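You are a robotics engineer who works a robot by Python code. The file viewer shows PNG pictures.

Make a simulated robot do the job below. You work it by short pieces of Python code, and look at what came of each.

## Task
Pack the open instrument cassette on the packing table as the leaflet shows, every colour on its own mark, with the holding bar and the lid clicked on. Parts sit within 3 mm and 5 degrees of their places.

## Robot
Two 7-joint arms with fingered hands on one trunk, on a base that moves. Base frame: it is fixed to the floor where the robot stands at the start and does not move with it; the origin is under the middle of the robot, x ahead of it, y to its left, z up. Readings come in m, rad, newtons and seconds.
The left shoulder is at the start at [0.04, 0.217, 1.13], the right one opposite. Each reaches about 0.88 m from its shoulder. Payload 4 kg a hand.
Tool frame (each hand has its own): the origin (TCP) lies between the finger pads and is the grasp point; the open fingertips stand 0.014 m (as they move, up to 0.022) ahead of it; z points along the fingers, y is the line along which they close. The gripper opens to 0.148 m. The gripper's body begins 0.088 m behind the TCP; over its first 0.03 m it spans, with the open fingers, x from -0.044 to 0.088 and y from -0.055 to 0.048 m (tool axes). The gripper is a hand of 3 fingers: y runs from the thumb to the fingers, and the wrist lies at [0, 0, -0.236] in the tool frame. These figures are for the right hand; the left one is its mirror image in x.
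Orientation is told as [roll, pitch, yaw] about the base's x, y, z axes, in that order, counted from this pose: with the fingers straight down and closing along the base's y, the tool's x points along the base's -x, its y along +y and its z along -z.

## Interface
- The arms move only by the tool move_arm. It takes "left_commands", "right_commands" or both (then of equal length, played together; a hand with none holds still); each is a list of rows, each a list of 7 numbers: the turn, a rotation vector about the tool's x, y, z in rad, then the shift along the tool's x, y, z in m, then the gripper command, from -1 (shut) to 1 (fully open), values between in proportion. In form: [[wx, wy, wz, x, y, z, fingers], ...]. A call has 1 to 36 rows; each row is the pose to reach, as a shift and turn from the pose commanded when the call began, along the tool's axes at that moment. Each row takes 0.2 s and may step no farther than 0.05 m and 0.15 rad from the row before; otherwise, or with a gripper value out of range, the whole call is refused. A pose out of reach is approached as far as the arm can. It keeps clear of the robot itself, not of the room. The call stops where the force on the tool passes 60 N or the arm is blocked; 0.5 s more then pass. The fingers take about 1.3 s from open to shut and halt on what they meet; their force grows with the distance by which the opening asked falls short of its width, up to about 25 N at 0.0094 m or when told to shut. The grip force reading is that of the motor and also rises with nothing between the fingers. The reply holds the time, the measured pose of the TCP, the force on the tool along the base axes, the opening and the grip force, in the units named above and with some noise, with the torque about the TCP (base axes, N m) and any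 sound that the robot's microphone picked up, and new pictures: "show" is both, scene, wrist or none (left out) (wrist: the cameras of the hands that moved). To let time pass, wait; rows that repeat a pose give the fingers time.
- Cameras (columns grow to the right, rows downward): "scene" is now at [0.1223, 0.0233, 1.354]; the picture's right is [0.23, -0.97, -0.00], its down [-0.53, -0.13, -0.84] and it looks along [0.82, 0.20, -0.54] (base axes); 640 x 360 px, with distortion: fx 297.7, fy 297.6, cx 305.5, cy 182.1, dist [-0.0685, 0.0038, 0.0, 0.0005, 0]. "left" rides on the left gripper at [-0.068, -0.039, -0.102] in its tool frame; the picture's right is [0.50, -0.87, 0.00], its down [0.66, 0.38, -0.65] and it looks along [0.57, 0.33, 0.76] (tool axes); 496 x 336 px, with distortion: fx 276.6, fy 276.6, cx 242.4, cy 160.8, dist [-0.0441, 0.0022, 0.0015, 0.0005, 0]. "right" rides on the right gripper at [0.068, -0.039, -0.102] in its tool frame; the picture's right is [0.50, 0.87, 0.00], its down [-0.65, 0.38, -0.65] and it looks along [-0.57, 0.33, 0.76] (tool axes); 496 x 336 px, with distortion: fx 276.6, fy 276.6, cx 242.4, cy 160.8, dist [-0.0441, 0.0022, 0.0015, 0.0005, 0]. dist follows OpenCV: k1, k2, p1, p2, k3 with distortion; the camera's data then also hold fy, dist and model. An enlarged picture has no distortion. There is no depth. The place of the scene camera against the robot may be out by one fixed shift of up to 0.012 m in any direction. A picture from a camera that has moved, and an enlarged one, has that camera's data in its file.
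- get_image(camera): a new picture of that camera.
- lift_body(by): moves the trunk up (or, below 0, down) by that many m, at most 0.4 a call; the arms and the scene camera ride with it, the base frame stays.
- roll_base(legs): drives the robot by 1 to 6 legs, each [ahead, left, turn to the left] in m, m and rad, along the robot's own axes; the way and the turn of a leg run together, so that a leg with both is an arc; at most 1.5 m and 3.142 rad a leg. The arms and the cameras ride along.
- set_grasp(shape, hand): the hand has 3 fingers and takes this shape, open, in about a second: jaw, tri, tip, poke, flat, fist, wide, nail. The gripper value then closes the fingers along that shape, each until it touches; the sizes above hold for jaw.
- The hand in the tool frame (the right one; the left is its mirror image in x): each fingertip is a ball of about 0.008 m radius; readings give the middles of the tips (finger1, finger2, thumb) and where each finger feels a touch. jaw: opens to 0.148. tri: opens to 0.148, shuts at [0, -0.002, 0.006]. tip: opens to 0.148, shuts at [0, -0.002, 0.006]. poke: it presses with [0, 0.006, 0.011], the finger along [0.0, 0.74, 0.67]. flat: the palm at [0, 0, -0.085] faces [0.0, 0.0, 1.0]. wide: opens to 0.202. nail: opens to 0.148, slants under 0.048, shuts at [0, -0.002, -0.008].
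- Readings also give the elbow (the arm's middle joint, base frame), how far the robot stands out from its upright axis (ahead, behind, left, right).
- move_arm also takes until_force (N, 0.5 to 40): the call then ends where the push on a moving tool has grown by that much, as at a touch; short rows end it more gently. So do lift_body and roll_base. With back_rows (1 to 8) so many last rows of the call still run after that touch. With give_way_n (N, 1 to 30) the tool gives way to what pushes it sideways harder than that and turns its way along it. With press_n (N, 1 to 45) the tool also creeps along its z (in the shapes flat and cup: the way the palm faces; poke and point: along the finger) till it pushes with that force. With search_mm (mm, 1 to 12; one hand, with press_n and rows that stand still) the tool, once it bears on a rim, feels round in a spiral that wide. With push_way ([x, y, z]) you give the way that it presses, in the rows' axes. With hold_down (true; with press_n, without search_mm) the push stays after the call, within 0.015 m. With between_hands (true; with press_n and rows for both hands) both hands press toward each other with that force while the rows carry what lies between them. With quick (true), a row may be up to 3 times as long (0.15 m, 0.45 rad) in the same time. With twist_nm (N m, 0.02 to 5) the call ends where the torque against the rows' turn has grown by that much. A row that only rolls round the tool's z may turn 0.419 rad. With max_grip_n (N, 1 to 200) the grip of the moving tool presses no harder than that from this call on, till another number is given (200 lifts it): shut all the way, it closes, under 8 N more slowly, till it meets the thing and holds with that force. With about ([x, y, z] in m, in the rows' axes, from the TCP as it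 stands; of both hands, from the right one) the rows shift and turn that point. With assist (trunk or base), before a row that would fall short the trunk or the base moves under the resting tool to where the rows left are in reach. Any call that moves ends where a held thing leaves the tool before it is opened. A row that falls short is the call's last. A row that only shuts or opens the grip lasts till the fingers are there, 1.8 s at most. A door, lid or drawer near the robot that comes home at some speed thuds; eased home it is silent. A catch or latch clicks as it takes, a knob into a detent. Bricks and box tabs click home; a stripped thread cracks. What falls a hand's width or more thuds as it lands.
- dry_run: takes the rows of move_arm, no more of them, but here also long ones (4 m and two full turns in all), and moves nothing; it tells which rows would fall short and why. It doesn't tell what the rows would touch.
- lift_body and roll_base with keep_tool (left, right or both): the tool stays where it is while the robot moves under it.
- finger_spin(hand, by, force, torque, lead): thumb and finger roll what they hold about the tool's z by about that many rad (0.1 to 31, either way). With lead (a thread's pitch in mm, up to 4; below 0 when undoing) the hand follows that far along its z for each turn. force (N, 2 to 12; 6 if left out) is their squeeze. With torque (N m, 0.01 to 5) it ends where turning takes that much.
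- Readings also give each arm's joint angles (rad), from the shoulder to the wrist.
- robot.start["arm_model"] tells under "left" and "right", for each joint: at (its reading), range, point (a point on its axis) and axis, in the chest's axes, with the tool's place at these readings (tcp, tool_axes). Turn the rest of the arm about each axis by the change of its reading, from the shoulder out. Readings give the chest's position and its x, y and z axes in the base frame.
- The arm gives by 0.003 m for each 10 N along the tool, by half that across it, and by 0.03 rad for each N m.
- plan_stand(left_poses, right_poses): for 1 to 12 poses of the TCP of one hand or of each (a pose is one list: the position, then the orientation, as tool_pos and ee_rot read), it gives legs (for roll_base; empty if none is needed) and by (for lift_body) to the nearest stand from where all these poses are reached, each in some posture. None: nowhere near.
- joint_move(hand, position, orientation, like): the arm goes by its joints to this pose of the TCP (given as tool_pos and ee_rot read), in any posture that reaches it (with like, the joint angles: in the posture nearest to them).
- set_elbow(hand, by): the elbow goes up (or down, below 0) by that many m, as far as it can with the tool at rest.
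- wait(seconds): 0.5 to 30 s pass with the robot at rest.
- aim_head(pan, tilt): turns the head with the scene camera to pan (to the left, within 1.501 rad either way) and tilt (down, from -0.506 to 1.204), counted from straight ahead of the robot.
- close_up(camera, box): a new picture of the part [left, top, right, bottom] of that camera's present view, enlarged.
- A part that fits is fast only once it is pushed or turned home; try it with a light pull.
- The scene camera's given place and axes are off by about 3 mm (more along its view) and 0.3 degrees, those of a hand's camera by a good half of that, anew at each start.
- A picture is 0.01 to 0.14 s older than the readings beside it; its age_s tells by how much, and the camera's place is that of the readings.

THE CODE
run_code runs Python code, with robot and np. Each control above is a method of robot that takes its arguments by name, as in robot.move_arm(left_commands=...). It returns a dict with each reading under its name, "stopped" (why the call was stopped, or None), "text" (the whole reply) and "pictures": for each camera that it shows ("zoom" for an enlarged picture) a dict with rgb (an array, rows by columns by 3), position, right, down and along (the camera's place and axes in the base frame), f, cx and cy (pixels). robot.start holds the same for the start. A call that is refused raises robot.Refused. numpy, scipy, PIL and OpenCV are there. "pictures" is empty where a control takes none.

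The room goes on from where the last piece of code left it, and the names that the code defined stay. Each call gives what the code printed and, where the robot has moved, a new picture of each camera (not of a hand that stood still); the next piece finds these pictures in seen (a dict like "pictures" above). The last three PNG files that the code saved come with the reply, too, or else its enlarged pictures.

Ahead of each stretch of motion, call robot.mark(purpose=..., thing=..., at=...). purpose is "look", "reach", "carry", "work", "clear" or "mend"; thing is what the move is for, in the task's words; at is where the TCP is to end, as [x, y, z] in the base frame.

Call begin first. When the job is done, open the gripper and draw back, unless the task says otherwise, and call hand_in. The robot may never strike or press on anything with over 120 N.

Request:
begin()

```text
The code runs in /workdir/runs/start0.
time_s: 0.0
left_tool_pos: [0.3398, 0.1747, 1.1445]
left_ee_rot: [-0.001, 0.001, -0.001]
left_wrist_force: [0.3, 0.5, -0.2]
left_wrist_torque: [-0.01, 0.01, -0.03]
left_width: 0.1481
left_finger_force: 0.1
left_shape: jaw
left_fingertips: [[-0.071, 0.0409, 0.0062], [0.071, 0.0405, 0.0059], [0.0001, -0.0821, 0.0059]]
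left_joint angles: [2.101, 0.71, -1.333, 2.054, -1.806, 2.367, -0.965]
left_elbow: [0.2938, 0.4351, 1.2888]
right_tool_pos: [0.4248, -0.1532, 1.0781]
right_ee_rot: [0.0, 0.001, 0.0]
right_wrist_force: [-0.2, 0.1, 1.0]
right_wrist_torque: [-0.02, -0.02, 0.02]
right_width: 0.148
right_finger_force: 0.0
right_shape: jaw
right_fingertips: [[0.071, 0.0406, 0.0061], [-0.07, 0.0411, 0.0067], [-0.0004, -0.0817, 0.0059]]
right_joint angles: [1.874, 0.623, -1.354, 1.901, -2.072, 2.346, 2.058]
right_elbow: [0.3346, -0.4059, 1.2305]
trunk travel left (down, up): [-0.3, 0.206]
robot x, y, heading: [-0.0018, 0.0034, -0.0]
stands out: [0.508, 0.276, 0.503, 0.474]
chest position: [0.0046, 0.0004, 1.129]
chest axes: [[1.0, 0.0, -0.0042], [0.0, 1.0, -0.0001], [0.0042, 0.0001, 1.0]]
head pan, tilt: [0.234, 0.571]
at 0 s; pictures: scene, right, left
```

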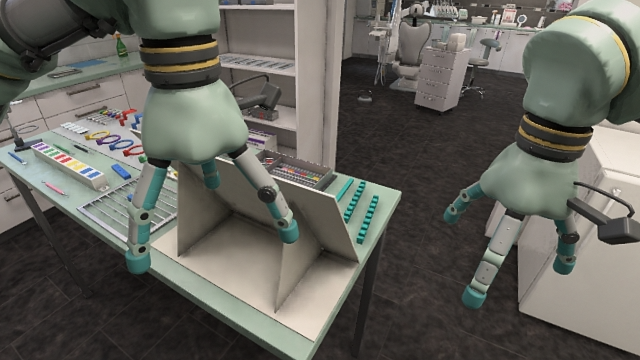

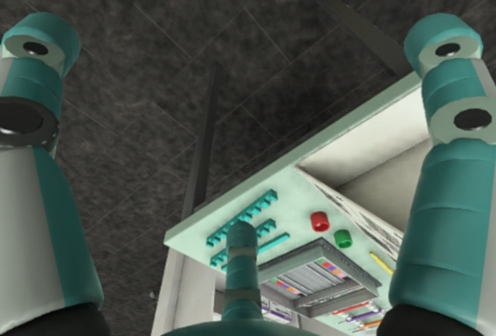

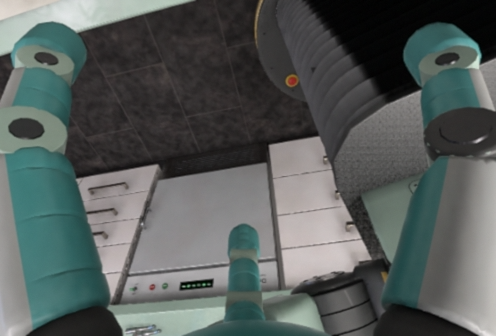

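```python
from PIL import Image
import cv2, json
print(robot.start.keys())
for k,v in robot.start['pictures'].items():
    print(k, {a:(b if a!='rgb' else b.shape) for a,b in v.items()})
print(robot.start['arm_model'])
r=robot.close_up(camera='scene', box=[0,90,220,260])
Image.fromarray(r['pictures']['zoom']['rgb']).save('a.png')
print(r['text'])
r=robot.close_up(camera='scene', box=[230,120,420,270])
Image.fromarray(r['pictures']['zoom']['rgb']).save('b.png')
r=robot.close_up(camera='right', box=[160,150,420,336])
Image.fromarray(r['pictures']['zoom']['rgb']).save('c.png')
```

```text
dict_keys(['stopped', 'text', 'time_s', 'left_tool_pos', 'left_ee_rot', 'left_wrist_force', 'left_wrist_torque', 'left_width', 'left_finger_force', 'left_shape', 'left_fingertips', 'left_joint angles', 'left_elbow', 'right_tool_pos', 'right_ee_rot', 'right_wrist_force', 'right_wrist_torque', 'right_width', 'right_finger_force', 'right_shape', 'right_fingertips', 'right_joint angles', 'right_elbow', 'trunk travel left (down, up)', 'robot x, y, heading', 'stands out', 'chest position', 'chest axes', 'head pan, tilt', 'pictures', 'arm_model'])
scene {'position': array([0.1223, 0.0233, 1.354 ]), 'right': array([ 2.321e-01, -9.727e-01, -8.000e-04]), 'down': array([-0.5293, -0.1256, -0.8391]), 'along': array([ 0.8161,  0.1952, -0.544 ]), 'f': 297.7, 'cx': 305.5, 'cy': 182.1, 'fy': 297.6, 'dist': array([-0.0685,  0.0038,  0.    ,  0.0005,  0.    ]), 'model': 'radial', 'age_s': 0.055, 'rgb': (360, 640, 3)}
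right {'position': array([ 0.3578, -0.1928,  1.1823]), 'right': array([-0.5004,  0.8659,  0.001 ]), 'down': array([0.6554, 0.378 , 0.6539]), 'along': array([ 0.5657,  0.3278, -0.7566]), 'f': 276.6, 'cx': 242.4, 'cy': 160.8, 'fy': 276.6, 'dist': array([-0.0441,  0.0022,  0.0015,  0.0005,  0.    ]), 'model': 'radial', 'age_s': 0.055, 'rgb': (336, 496, 3)}
left {'position': array([0.4084, 0.136 , 1.2456]), 'right': array([-0.4998, -0.866 ,  0.0016]), 'down': array([-0.6538,  0.3785,  0.6551]), 'along': array([-0.568 ,  0.3265, -0.7556]), 'f': 276.6, 'cx': 242.4, 'cy': 160.8, 'fy': 276.6, 'dist': array([-0.0441,  0.0022,  0.0015,  0.0005,  0.    ]), 'model': 'radial', 'age_s': 0.048, 'rgb': (336, 496, 3)}
{'left': {'at': [2.10155, 0.71105, -1.33273, 2.05443, -1.80607, 2.36719, -0.96499], 'range': [[-1.15192, 2.96706], [-0.40143, 2.56563], [-2.56563, 2.56563], [0.03491, 2.51327], [-2.86234, 2.86234], [-2.86234, 2.86234], [-3.00197, 3.00197]], 'point': [[0.0353, 0.1463, 0.001], [0.0353, 0.2164, 0.001], [0.1067, 0.2879, 0.0433], [0.2862, 0.4326, 0.1579], [0.316, 0.3548, 0.201], [0.3299, 0.1743, 0.255], [0.3303, 0.1743, 0.2]], 'axis': [[0.0, -1.0, -0.0001], [-0.5097, -0.0001, 0.8603], [-0.6519, -0.6525, -0.3863], [0.6278, -0.1786, -0.7576], [-0.0735, 0.9554, -0.2861], [0.489, 0.7121, 0.5038], [-0.0071, -0.0002, 1.0]], 'slides': [False, False, False, False, False, False, False], 'tcp': [0.3316, 0.1743, 0.0194], 'tool_axes': [[-1.0, -0.0006, -0.0071], [-0.0006, 1.0, 0.0002], [0.0071, 0.0002, -1.0]]}, 'right': {'at': [1.87536, 0.62238, -1.35507, 1.90136, -2.07083, 2.34607, 2.05687], 'range': [[-1.15192, 2.96706], [-0.40143, 2.56563], [-2.56563, 2.56563], [0.03491, 2.51327], [-2.86234, 2.86234], [-2.86234, 2.86234], [-3.00197, 3.00197]], 'point': [[0.0353, -0.1466, 0.001], [0.0353,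 -0.2167, 0.0009], [0.1201, -0.2806, 0.028], [0.3324, -0.4058, 0.1024], [0.3768, -0.3311, 0.1377], [0.4147, -0.1536, 0.1899], [0.4151, -0.1536, 0.1349]], 'axis': [[0.0, -1.0, -0.0001], [0.3038, 0.0001, -0.9527], [0.774, -0.5831, 0.2467], [-0.4156, -0.174, 0.8927], [0.2006, 0.9398, 0.2766], [-0.4012, 0.7657, -0.5027], [0.0072, 0.0005, -1.0]], 'slides': [False, False, False, False, False, False, False], 'tcp': [0.4164, -0.1535, -0.0458], 'tool_axes': [[-1.0, -0.0003, -0.0072], [-0.0003, 1.0, 0.0005], [0.0072, 0.0005, -1.0]]}}
1.92 times; it has an f, cx and cy of its own
at 0 s; pictures: a.png, b.png, c.png
```

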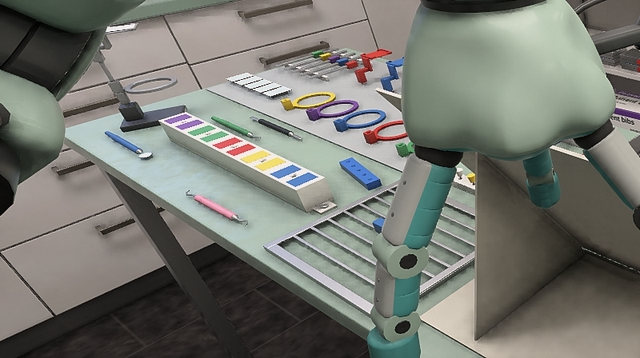

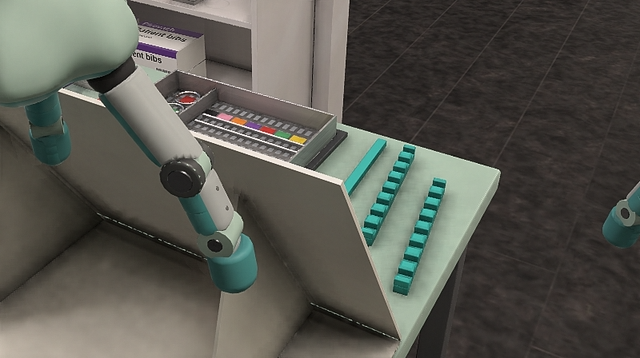

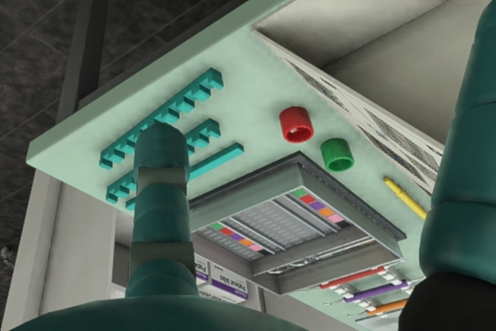

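```python
def ray(p,u,v):
    if 'dist' in p and p['dist'] is not None and np.any(p['dist']):
        K=np.array([[p['f'],0,p['cx']],[0,p.get('fy',p['f']),p['cy']],[0,0,1]])
        q=cv2.undistortPoints(np.array([[[u,v]]],float),K,np.array(p['dist'],float))[0,0]
    else:
        q=np.array([(u-p['cx'])/p['f'],(v-p['cy'])/p.get('fy',p['f'])])
    d=q[0]*np.array(p['right'])+q[1]*np.array(p['down'])+np.array(p['along'])
    return np.array(p['position']),d/np.linalg.norm(d)
def onz(p,u,v,z):
    o,d=ray(p,u,v); return o+d*(z-o[2])/d[2]
def proj(p,X):
    X=np.atleast_2d(np.array(X,float))-p['position']
    c=np.stack([X@p['right'],X@p['down'],X@p['along']],1)
    x=c[:,0]/c[:,2]; y=c[:,1]/c[:,2]
    if 'dist' in p and p['dist'] is not None:
        k1,k2,p1,p2,k3=p['dist']; r2=x*x+y*y; g=1+k1*r2+k2*r2*r2+k3*r2**3
        x,y=x*g+2*p1*x*y+p2*(r2+2*x*x), y*g+p1*(r2+2*y*y)+2*p2*x*y
    return np.stack([p['f']*x+p['cx'],p.get('fy',p['f'])*y+p['cy']],1)
def tri(obs):
    A=np.zeros((3,3));b=np.zeros(3);rs=[]
    for p,u,v in obs:
        o,d=ray(p,u,v);M=np.eye(3)-np.outer(d,d);A+=M;b+=M@o;rs.append((o,M))
    X=np.linalg.solve(A,b)
    return X,[float(np.linalg.norm(M@(X-o))) for o,M in rs]
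def save(p,n,s=1):
    im=Image.fromarray(p['rgb'])
    if s!=1: im=im.resize((int(im.width*s),int(im.height*s)),Image.LANCZOS)
    im.save(n)
np.set_printoptions(precision=4,suppress=True,linewidth=160)
S0=robot.start['pictures']['scene'];R0=robot.start['pictures']['right'];L0=robot.start['pictures']['left']
print(tri([(S0,401,192),(R0,164,238)]))
robot.mark(purpose='look',thing='packing table',at=[0.34,0.175,1.145])
r=robot.aim_head(pan=-0.15,tilt=0.45); S1=r['pictures']['scene']; save(S1,'a.png',2)
print(r['text'])
```

```text
(array([ 0.8811, -0.0839,  0.8514]), [0.00444304824682302, 0.004443048246823175])
time_s: 1.3
left_tool_pos: [0.3402, 0.1747, 1.1443]
left_ee_rot: [-0.001, 0.001, -0.001]
left_wrist_force: [0.3, 0.2, -1.2]
left_wrist_torque: [-0.01, -0.01, -0.02]
left_width: 0.1481
left_finger_force: 0.1
left_shape: jaw
left_fingertips: [[-0.071, 0.0409, 0.0062], [0.071, 0.0405, 0.0059], [0.0001, -0.0821, 0.0059]]
left_joint angles: [2.101, 0.71, -1.333, 2.053, -1.806, 2.367, -0.967]
left_elbow: [0.2923, 0.4347, 1.2843]
right_tool_pos: [0.4252, -0.1533, 1.0779]
right_ee_rot: [0.0, 0.001, 0.0]
right_wrist_force: [-0.2, -0.3, -0.4]
right_wrist_torque: [-0.02, -0.01, -0.03]
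right_width: 0.148
right_finger_force: 0.0
right_shape: jaw
right_fingertips: [[0.071, 0.0406, 0.0061], [-0.07, 0.0411, 0.0067], [-0.0004, -0.0817, 0.0059]]
right_joint angles: [1.874, 0.623, -1.356, 1.899, -2.072, 2.346, 2.056]
right_elbow: [0.3382, -0.406, 1.2338]
trunk travel left (down, up): [-0.3, 0.206]
robot x, y, heading: [-0.0018, 0.0034, -0.0]
stands out: [0.508, 0.276, 0.503, 0.474]
chest position: [0.0046, 0.0005, 1.129]
chest axes: [[1.0, 0.0, -0.0042], [0.0, 1.0, -0.0001], [0.0042, 0.0001, 1.0]]
head pan, tilt: [-0.15, 0.449]
at 1 s; pictures: scene, a.png
```

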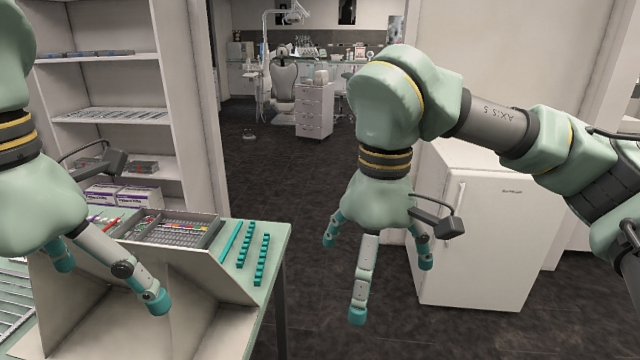

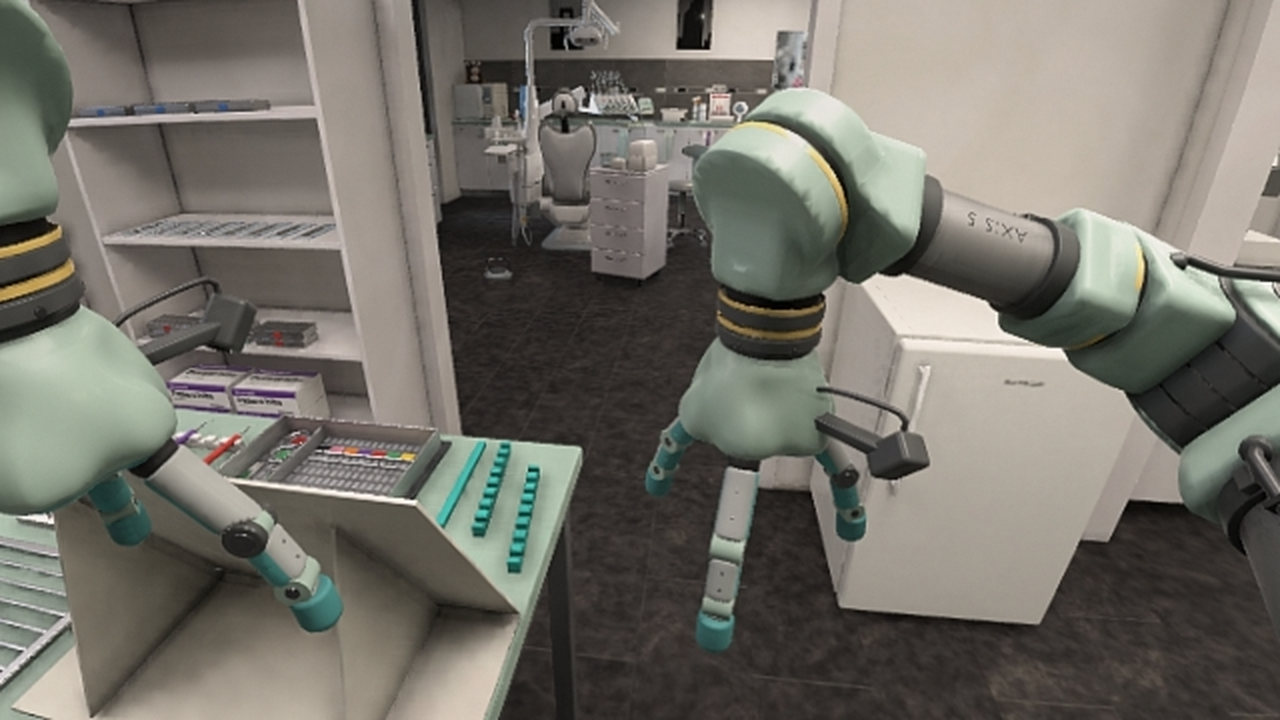

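```python
print('corner', tri([(S0,401,192),(S1,291,224),(R0,164,238)]))
for z in (0.8,0.85):
    print(z,'table',[onz(S0,u,v,z) for u,v in [(401,192),(318,358),(0,152),(285,352),(22,152),(70,112)]])
    print([onz(S1,u,v,z) for u,v in [(291,224),(245,358),(225,218)]])
print('fridge',[onz(S1,u,v,0) for u,v in [(419,304),(520,312),(407,245),(380,244),(555,270),(566,250)]])
print('left wall', [onz(S0,u,v,0) for u,v in [(340,150),(334,170),(0,234),(35,213),(520,308),(640,354),(487,228)]])
r=robot.aim_head(pan=0.75,tilt=0.45); S2=r['pictures']['scene']; save(S2,'a.png',2)
```

```text
corner (array([ 0.8808, -0.0845,  0.8532]), [0.003135325351816158, 0.0028998377629693667, 0.005825027946507184])
0.8 table [array([ 0.9676, -0.0959,  0.8   ]), array([0.3882, 0.064 , 0.8   ]), array([0.8781, 1.6169, 0.8   ]), array([0.3849, 0.1253, 0.8   ]), array([0.9018, 1.5   , 0.8   ]), array([1.3685, 1.7375, 0.8   ])]
[array([ 0.9643, -0.0931,  0.8   ]), array([0.5049, 0.0488, 0.8   ]), array([1.0344, 0.1316, 0.8   ])]
0.85 table [array([ 0.8913, -0.0851,  0.85  ]), array([0.3642, 0.0604, 0.85  ]), array([0.8099, 1.4731, 0.85  ]), array([0.3612, 0.1161, 0.85  ]), array([0.8315, 1.3667, 0.85  ]), array([1.256 , 1.5828, 0.85  ])]
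[array([ 0.8904, -0.0862,  0.85  ]), array([0.4715, 0.0432, 0.85  ]), array([0.9543, 0.1186, 0.85  ])]
fridge [array([ 1.2163, -0.8426,  0.    ]), array([ 1.0518, -1.3887,  0.    ]), array([ 1.7421, -1.0171,  0.    ]), array([ 1.7859, -0.8238,  0.    ]), array([ 1.3054, -1.9022,  0.    ]), array([ 1.4707, -2.18  ,  0.    ])]
left wall [array([2.8104, 0.3096, 0.    ]), array([2.4054, 0.3078, 0.    ]), array([0.9999, 2.4525, 0.    ]), array([ 1.2552,  2.4173, -0.    ]), array([ 1.2376, -0.8585,  0.    ]), array([ 1.0644, -1.3756,  0.    ]), array([ 1.8761, -0.8444,  0.    ])]
at 3 s; pictures: scene, a.png
```

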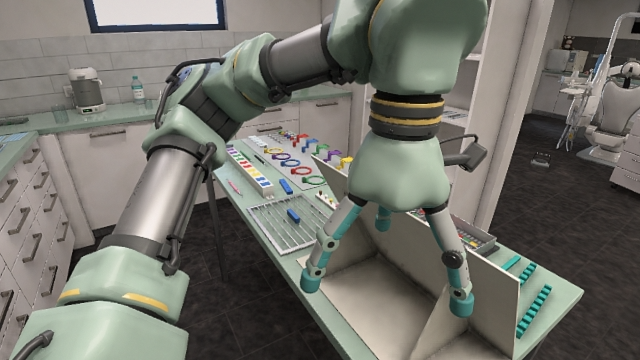

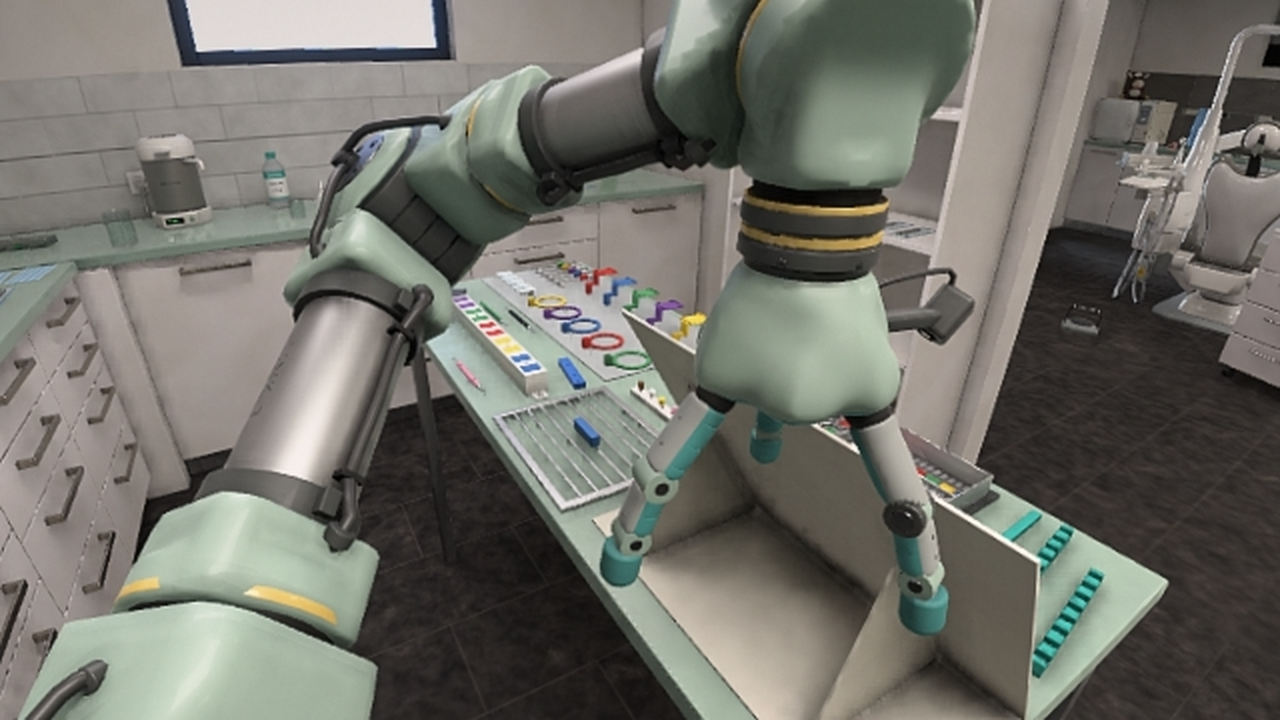

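```python
A=onz(S0,401,192,0.853); 
pts=np.array([onz(S0,u,v,0.853) for u,v in [(0,165),(285,347)]]+[onz(S2,u/2,v/2,0.853) for u,v in [(425,345),(700,718)]])
print(pts)
pts2=np.array([onz(S2,u/2,v/2,0.853) for u,v in [(1167,582),(1000,488),(600,262)]]);print(pts2)
th=np.arctan2(*(pts2[2]-pts2[0])[[0,1]]);print(np.degrees(th), np.degrees(np.arctan2(*(pts[2]-pts[3])[[0,1]])))
th=np.radians(17.0)
e1=np.array([np.cos(th),-np.sin(th),0]);e2=np.array([np.sin(th),np.cos(th),0])
E=lambda X:np.array([X@e1,X@e2,X[2]])
print('A',E(A))
def onplane(p,u,v,n,c):
    o,d=ray(p,u,v); return o+d*(c-o@n)/(d@n)
for c in (1.6,1.7,2.0):
    print(c,[E(onplane(S1,u,v,e1,c)) for u,v in [(160,57),(183,182),(178,0),(229,217),(205,0),(418,0)]])
print('stand top',tri([(S0,356,262),(S1,259,305),(R0,295,166)]))
print('stand top',tri([(S0,345,226),(S1,208,251),(S2,519,279)]))
for c in (0.2,0.22):print(E(onplane(S1,208,251,e2,c)),E(onplane(S1,259,305,e2,c)))
for z in (0.1,0.2,0.3):
    print(z,[np.hypot(*onz(L0,u,v,z)[:2]) for u,v in [(257,10),(256,30),(265,65),(285,92)]])
r=robot.close_up(camera='scene', box=[440,0,640,300]); save(r['pictures']['zoom'],'a.png')
```

```text
[[0.7246 1.3403 0.853 ]
 [0.368  0.118  0.853 ]
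 [0.6721 1.1471 0.853 ]
 [0.3951 0.2373 0.853 ]]
[[ 0.8866 -0.0848  0.853 ]
 [ 0.9519  0.1161  0.853 ]
 [ 1.3731  1.3041  0.853 ]]
19.30517169060991 16.938331721086247
A [0.8727 0.1785 0.853 ]
1.6 [array([1.6   , 0.9879, 1.2944]), array([1.6   , 0.988 , 0.5872]), array([1.6   , 0.8445, 1.5469]), array([1.6   , 0.72  , 0.3642]), array([1.6   , 0.7085, 1.5407]), array([ 1.6   , -0.2381,  1.5269])]
1.7 [array([1.7   , 1.0534, 1.2896]), array([1.7   , 1.0535, 0.5343]), array([1.7   , 0.9002, 1.5591]), array([1.7   , 0.7673, 0.2962]), array([1.7   , 0.755 , 1.5526]), array([ 1.7   , -0.2558,  1.5378])]
2.0 [array([2.    , 1.2498, 1.2749]), array([2.    , 1.25  , 0.3757]), array([2.    , 1.0675, 1.5959]), array([2.    , 0.9092, 0.0923]), array([2.    , 0.8946, 1.5881]), array([ 2.    , -0.3088,  1.5705])]
stand top (array([0.5627, 0.0166, 0.8756]), [0.0039560985276364865, 0.004472561784293875, 0.005167451866891997])
stand top (array([0.3607, 0.0477, 1.1723]), [0.022000429749262026, 0.010766060307320338, 0.016486658222293674])
[0.4219 0.2    1.1068] [0.5925 0.2    0.8116]
[0.4553 0.22   1.0775] [0.6451 0.22   0.749 ]
0.1 [np.float64(0.2689874303061915), np.float64(0.26857347841158746), np.float64(0.28174589012515516), np.float64(0.32181676876900944)]
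0.2 [np.float64(0.2779887809153579), np.float64(0.27182625293173096), np.float64(0.2670349536795643), np.float64(0.2842024219720547)]
0.3 [np.float64(0.28834896701852275), np.float64(0.27784959678898613), np.float64(0.25796718316572853), np.float64(0.2523898675471561)]
at 3 s; pictures: a.png
```

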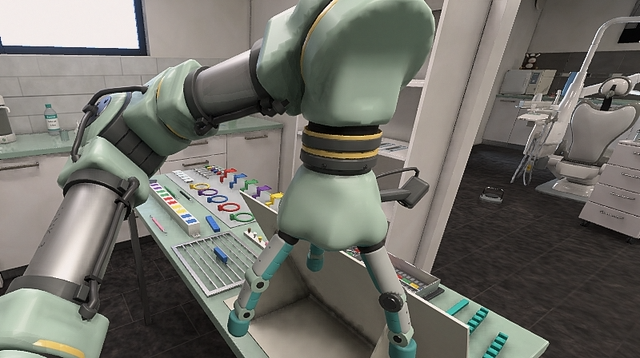

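```python
last=r0=robot.start
def room2base(a,b,h): 
    X=a*e1+b*e2; return np.array([X[0],X[1],np.radians(h)-th])
def leg(p,q):
    d=q[:2]-p[:2];c,s=np.cos(p[2]),np.sin(p[2]);d=np.array([c*d[0]+s*d[1],-s*d[0]+c*d[1]]);t=(q[2]-p[2]+np.pi)%(2*np.pi)-np.pi
    if abs(t)>1e-6:
        V=np.array([[np.sin(t)/t,-(1-np.cos(t))/t],[(1-np.cos(t))/t,np.sin(t)/t]]);d=np.linalg.solve(V,d)
    return [float(d[0]),float(d[1]),float(t)]
W=[np.array([-0.0018,0.0034,0.0]),room2base(0.12,-0.23,0),room2base(0.86,-0.23,0)]
legs=[leg(W[i],W[i+1]) for i in range(len(W)-1)];print(legs)
robot.mark(purpose='reach',thing='packing table, working side',at=[1.15,-0.4,1.24])
r=robot.lift_body(by=0.1); print(r['stopped'])
r=robot.roll_base(legs=legs); print(r['text'])
r=robot.aim_head(pan=1.1,tilt=0.6); S3=r['pictures']['scene']; save(S3,'a.png',2)
```

```text
[[0.0872883499628115, -0.24922053565808505, -0.2967059728390362], [0.74, 2.7755575615628914e-17, 0.0]]
None
time_s: 11.4
left_tool_pos: [1.1252, -0.4074, 1.2444]
left_ee_rot: [0.0, 0.0, -0.308]
left_wrist_force: [-0.1, -0.5, 0.2]
left_wrist_torque: [0.03, -0.01, -0.01]
left_width: 0.1481
left_finger_force: 0.1
left_shape: jaw
left_fingertips: [[-0.071, 0.0409, 0.0062], [0.071, 0.0405, 0.0059], [0.0001, -0.0821, 0.0059]]
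left_joint angles: [2.103, 0.712, -1.332, 2.056, -1.803, 2.367, -0.963]
left_elbow: [1.1603, -0.1468, 1.3828]
right_tool_pos: [1.1061, -0.7466, 1.1797]
right_ee_rot: [0.0, 0.001, -0.307]
right_wrist_force: [-0.1, 0.2, 0.7]
right_wrist_torque: [-0.02, -0.03, 0.01]
right_width: 0.148
right_finger_force: 0.0
right_shape: jaw
right_fingertips: [[0.071, 0.0406, 0.0061], [-0.07, 0.0411, 0.0067], [-0.0004, -0.0817, 0.0059]]
right_joint angles: [1.874, 0.625, -1.354, 1.904, -2.07, 2.347, 2.058]
right_elbow: [0.9483, -0.9562, 1.3309]
trunk travel left (down, up): [-0.4, 0.106]
robot x, y, heading: [0.7495, -0.474, -0.315]
stands out: [0.506, 0.276, 0.503, 0.474]
chest position: [0.7533, -0.4721, 1.2294]
chest axes: [[0.9529, -0.3033, -0.003], [0.3033, 0.9529, -0.0001], [0.0029, -0.0008, 1.0]]
head pan, tilt: [0.75, 0.449]
at 13 s; pictures: scene, right, left, a.png
```

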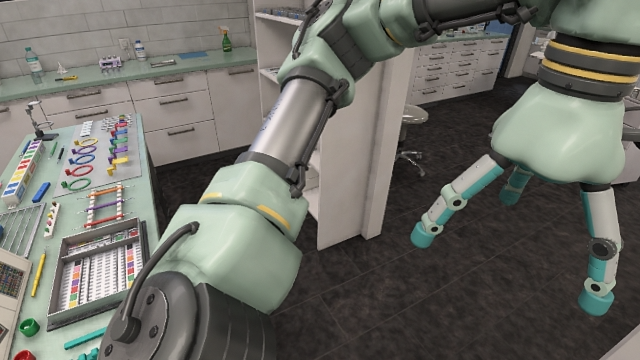

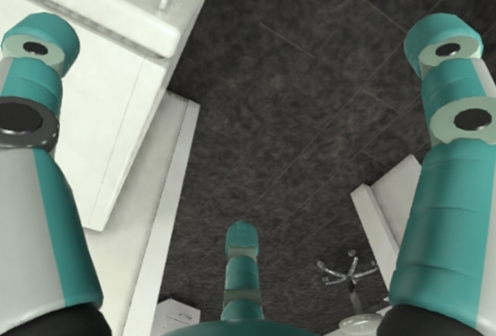

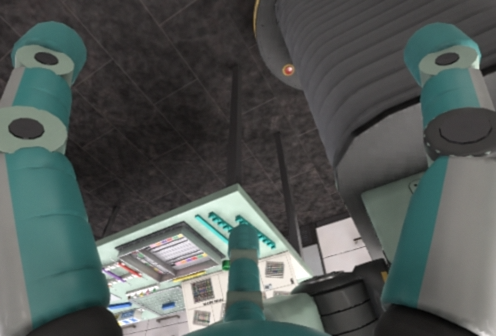

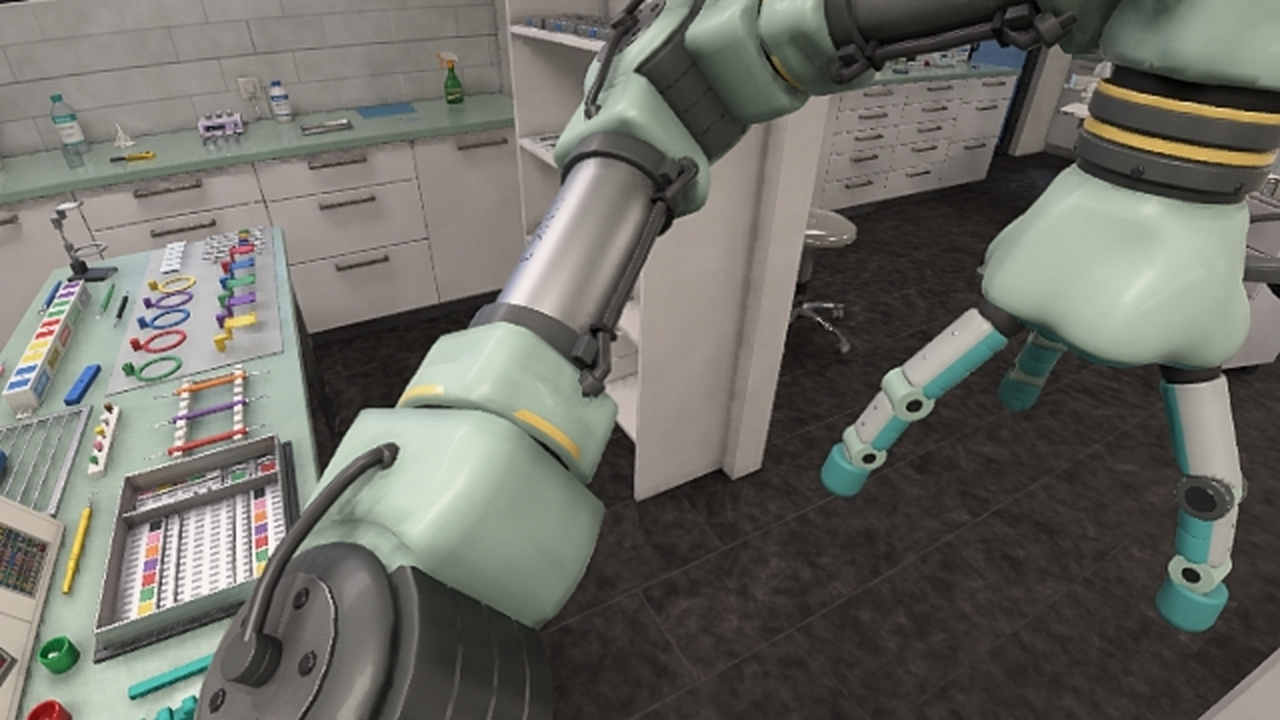

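```python
L1=seen['left'];R1=seen['right']
print('shelf corner',E(onz(S3,318,250,0)),E(onz(S3,367,240,0)),E(onz(S3,381,234,0)))
print('table corner',tri([(S0,401,192),(R0,164,238),(L1,239,186)]))
print('cassette',[E(onz(S3,u/2,v/2,0.853)) for u,v in [(95,660),(125,495),(291,443)]])
print('rest',[E(onz(S3,u/2,v/2,0.87)) for u,v in [(210,380),(210,445),(75,550),(58,655)]])
print('fridge',E(onz(R1,100,232,0.85)),E(onz(R1,168,92,0.0)))
r=robot.close_up(camera='scene', box=[0,170,190,360]); Z1=r['pictures']['zoom'];save(Z1,'a.png',1.5)
r=robot.close_up(camera='left', box=[100,190,330,336]); Z2=r['pictures']['zoom'];save(Z2,'b.png',2)
```

```text
shelf corner [1.6169 1.0047 0.    ] [1.9525 0.9266 0.    ] [2.0729 0.9266 0.    ]
table corner (array([ 0.8524, -0.0872,  0.8682]), [0.009316296573752332, 0.003893180629757666, 0.005700951994904366])
cassette [array([0.5747, 0.3915, 0.853 ]), array([0.5751, 0.6635, 0.853 ]), array([0.8023, 0.6712, 0.853 ])]
rest [array([0.6866, 0.8908, 0.87  ]), array([0.6931, 0.7005, 0.87  ]), array([0.5363, 0.5595, 0.87  ]), array([0.5446, 0.4001, 0.87  ])]
fridge [ 1.9425 -0.4556  0.85  ] [ 1.9539 -0.4387  0.    ]
at 13 s; pictures: a.png, b.png
```

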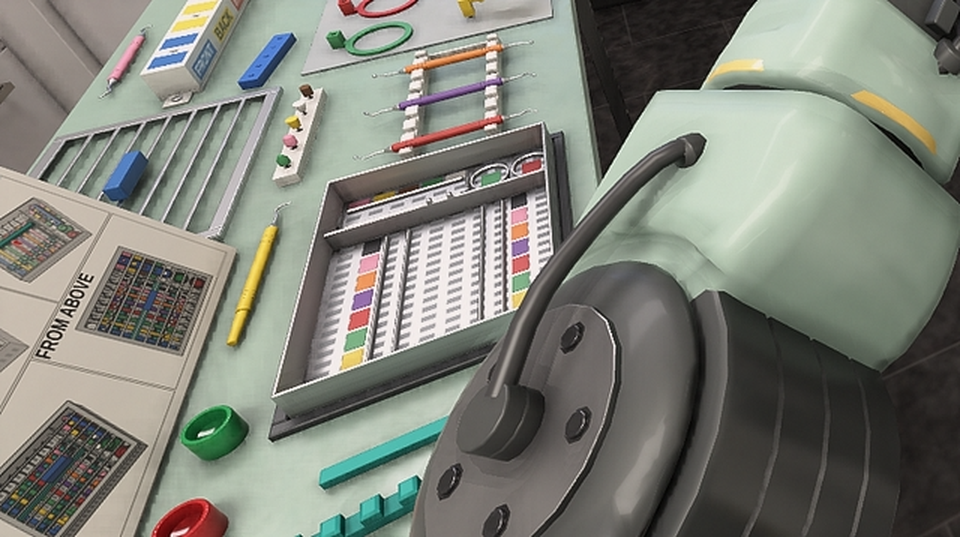

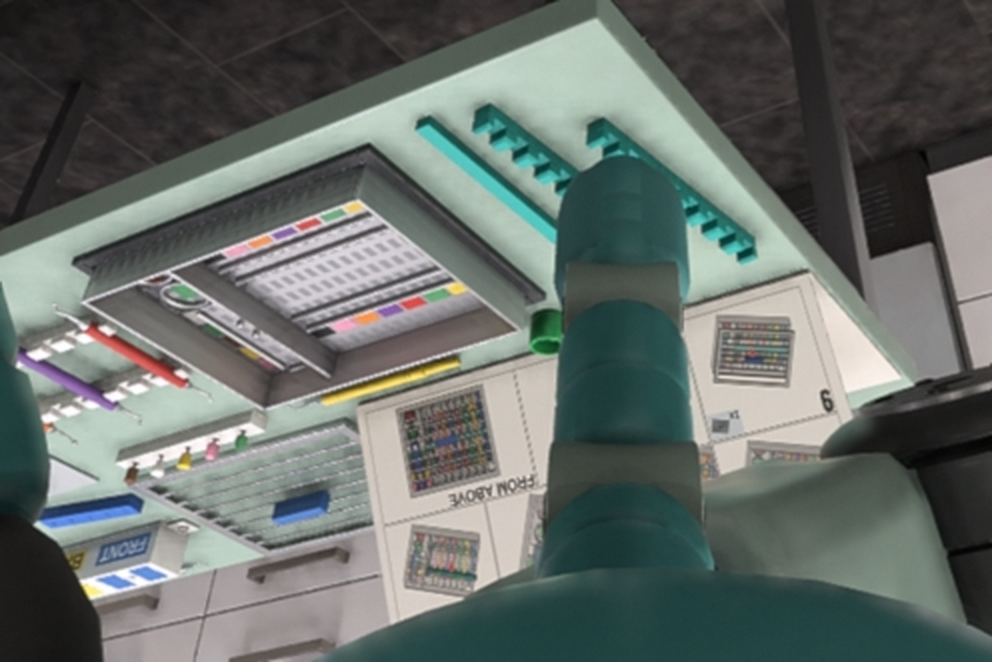

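```python
cur=np.array([0.7495,-0.474,-0.310])
W=[cur,room2base(1.26,0.175,90),room2base(1.19,0.55,180)]
legs=[leg(W[i],W[i+1]) for i in range(len(W)-1)];print(legs)
robot.mark(purpose='reach',thing='instrument cassette',at=list(map(float,0.85*e1+0.38*e2+np.array([0,0,1.24]))))
r=robot.roll_base(legs=legs); print(r['text'])
r=robot.aim_head(pan=0.0,tilt=0.7); S4=r['pictures']['scene']; save(S4,'a.png',2)
```

```text
[[0.6403033936269769, 0.007789489370136716, 1.5840903539558608], [0.3495021827118646, -0.2395464398362219, 1.5707963267948966]]
time_s: 21.2
left_tool_pos: [0.9122, 0.1142, 1.2445]
left_ee_rot: [0.0, 0.002, 2.884]
left_wrist_force: [0.3, 0.9, -0.2]
left_wrist_torque: [-0.03, 0.0, -0.01]
left_width: 0.1481
left_finger_force: 0.0
left_shape: jaw
left_fingertips: [[-0.071, 0.0409, 0.0062], [0.071, 0.0405, 0.0059], [0.0001, -0.0821, 0.0059]]
left_joint angles: [2.103, 0.712, -1.333, 2.056, -1.803, 2.367, -0.963]
left_elbow: [0.8969, -0.1454, 1.3869]
right_tool_pos: [0.9157, 0.4543, 1.1781]
right_ee_rot: [0.001, -0.001, 2.886]
right_wrist_force: [0.2, 0.3, -0.1]
right_wrist_torque: [0.02, -0.01, 0.04]
right_width: 0.148
right_finger_force: 0.2
right_shape: jaw
right_fingertips: [[0.071, 0.0406, 0.0061], [-0.07, 0.0411, 0.0067], [-0.0004, -0.0817, 0.0059]]
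right_joint angles: [1.876, 0.625, -1.354, 1.904, -2.07, 2.347, 2.058]
right_elbow: [1.0624, 0.6742, 1.3317]
trunk travel left (down, up): [-0.4, 0.106]
robot x, y, heading: [1.2862, 0.1974, 2.886]
stands out: [0.507, 0.276, 0.503, 0.475]
chest position: [1.2814, 0.1987, 1.2301]
chest axes: [[-0.9673, 0.2537, -0.0034], [-0.2537, -0.9673, 0.0], [-0.0033, 0.0008, 1.0]]
head pan, tilt: [1.098, 0.599]
cut short: leg 1, 2
at 23 s; pictures: scene, right, left, a.png
```

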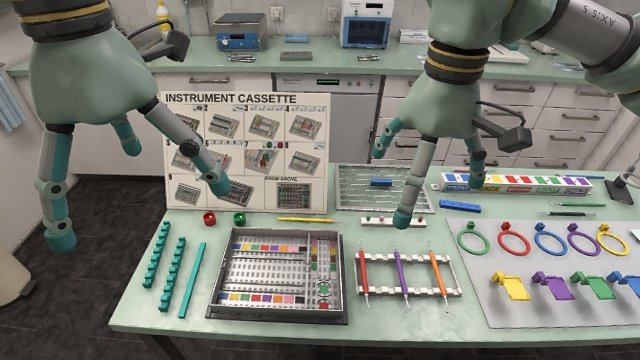

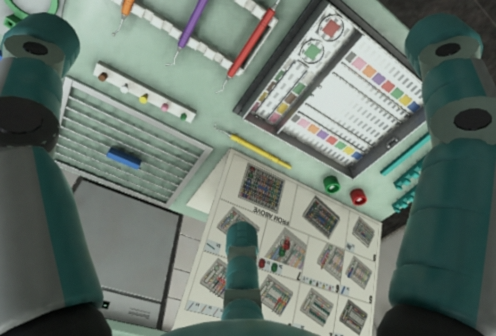

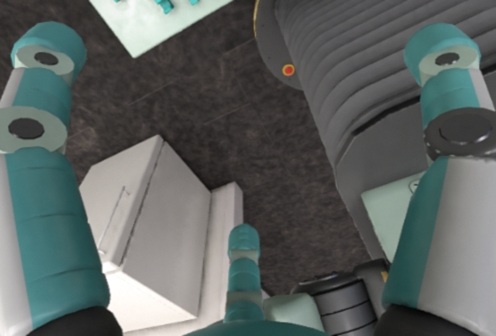

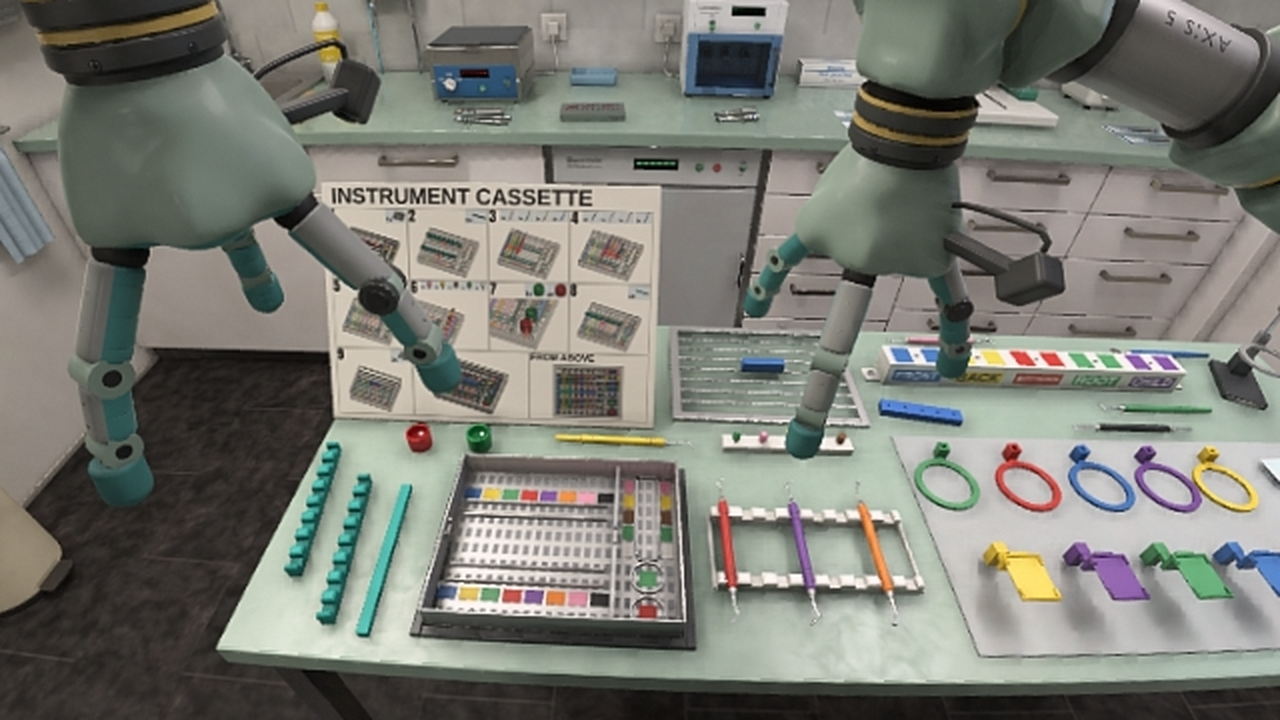

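```python
R2=seen['right'];L2=seen['left']
def zoom(cam,box,n=None,s=1):
    p=robot.close_up(camera=cam,box=[int(b) for b in box])['pictures']['zoom']
    if n: save(p,n,s)
    return p
Za=zoom('scene',[160,95,260,151],'a.png',2)
Zb=zoom('scene',[238,98,338,154],'b.png',2)
Zc=zoom('scene',[238,135,338,191],'c.png',2)
```

```text
at 23 s; pictures: a.png, b.png, c.png
```

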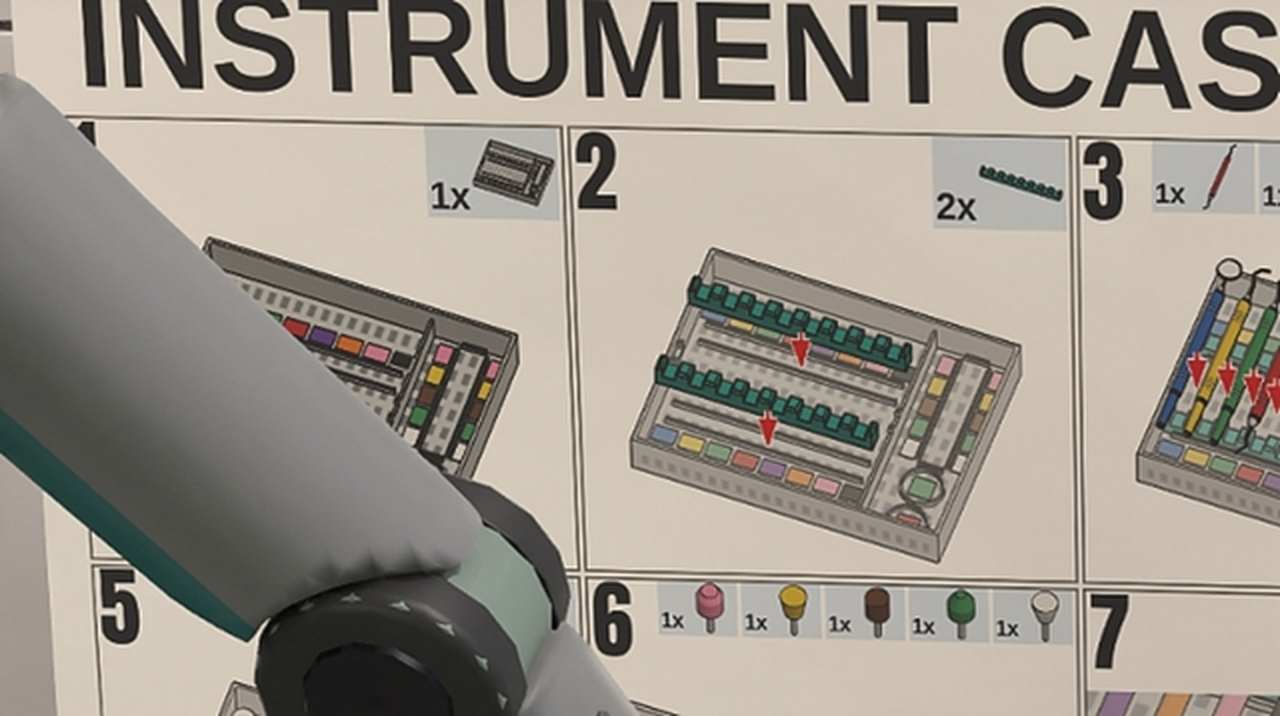

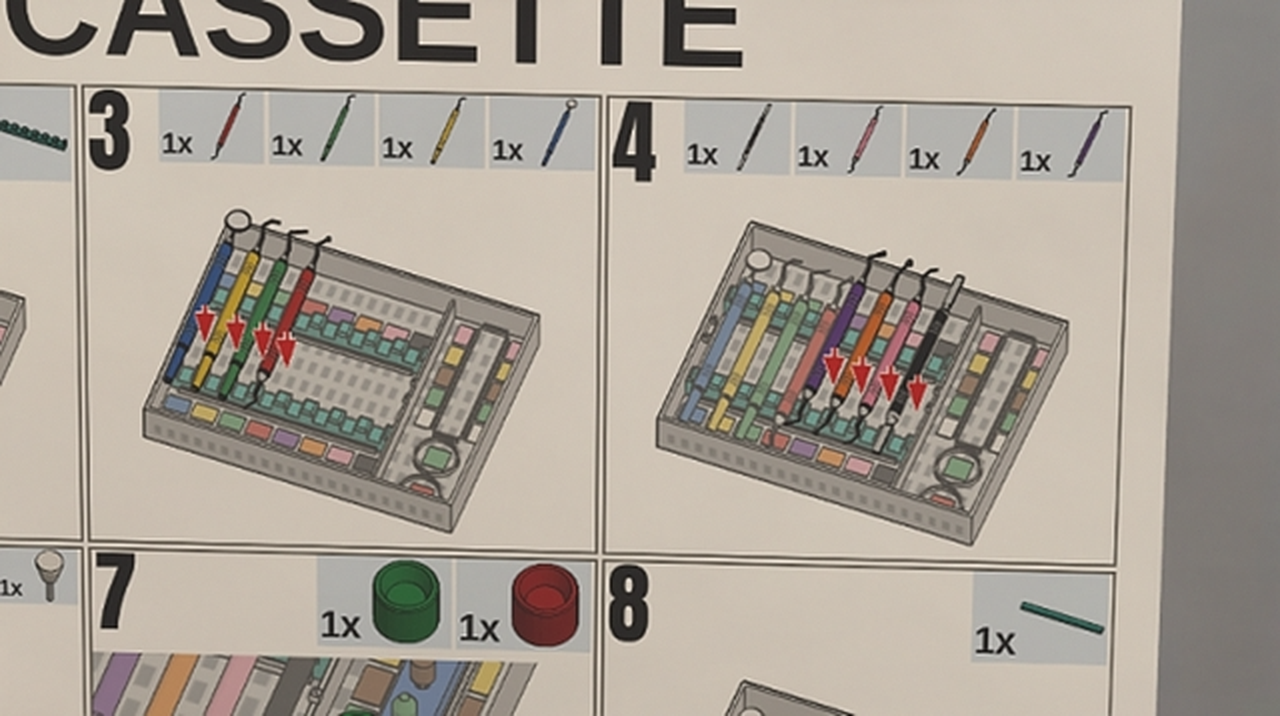

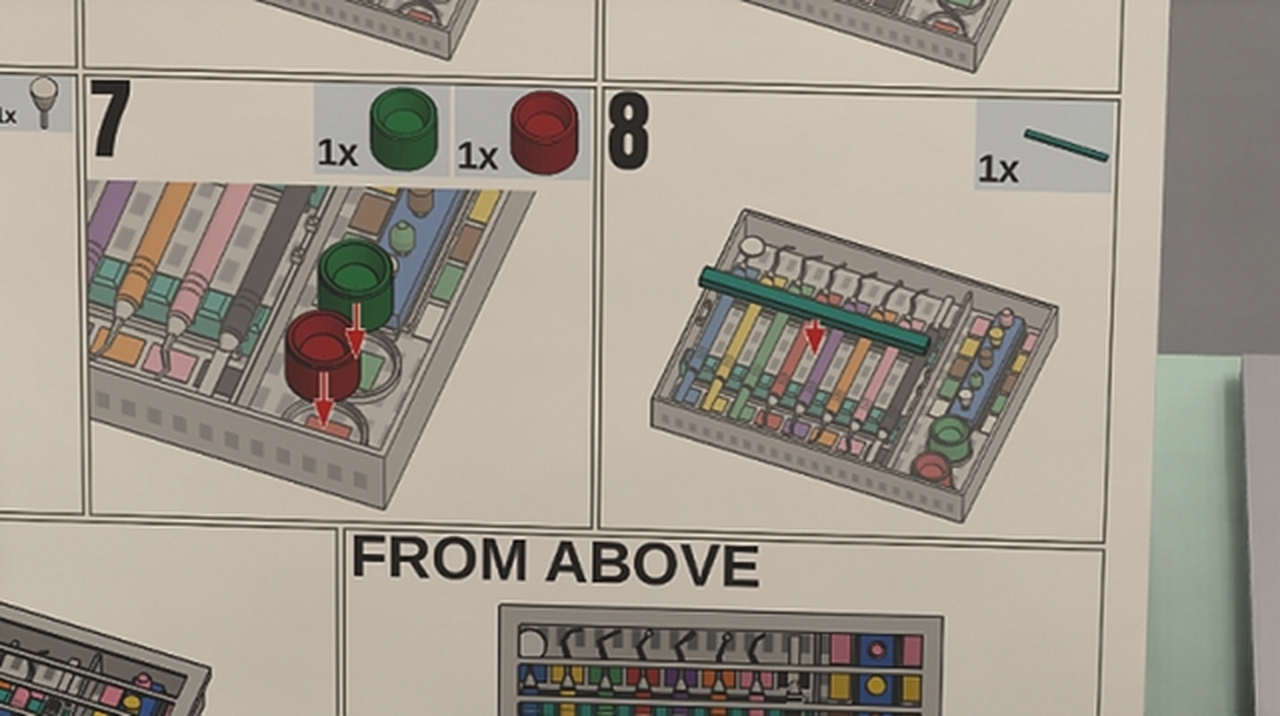

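```python
Zd=zoom('scene',[160,135,290,215],'a.png',2)
Ze=zoom('scene',[255,172,335,217],'b.png',2)
p=zoom('right',[180,150,400,336]); 
Image.fromarray(p['rgb']).rotate(195,resample=Image.BICUBIC,expand=True).resize((1300,1050),Image.LANCZOS).save('c.png')
```

```text
at 23 s; pictures: a.png, b.png, c.png
```

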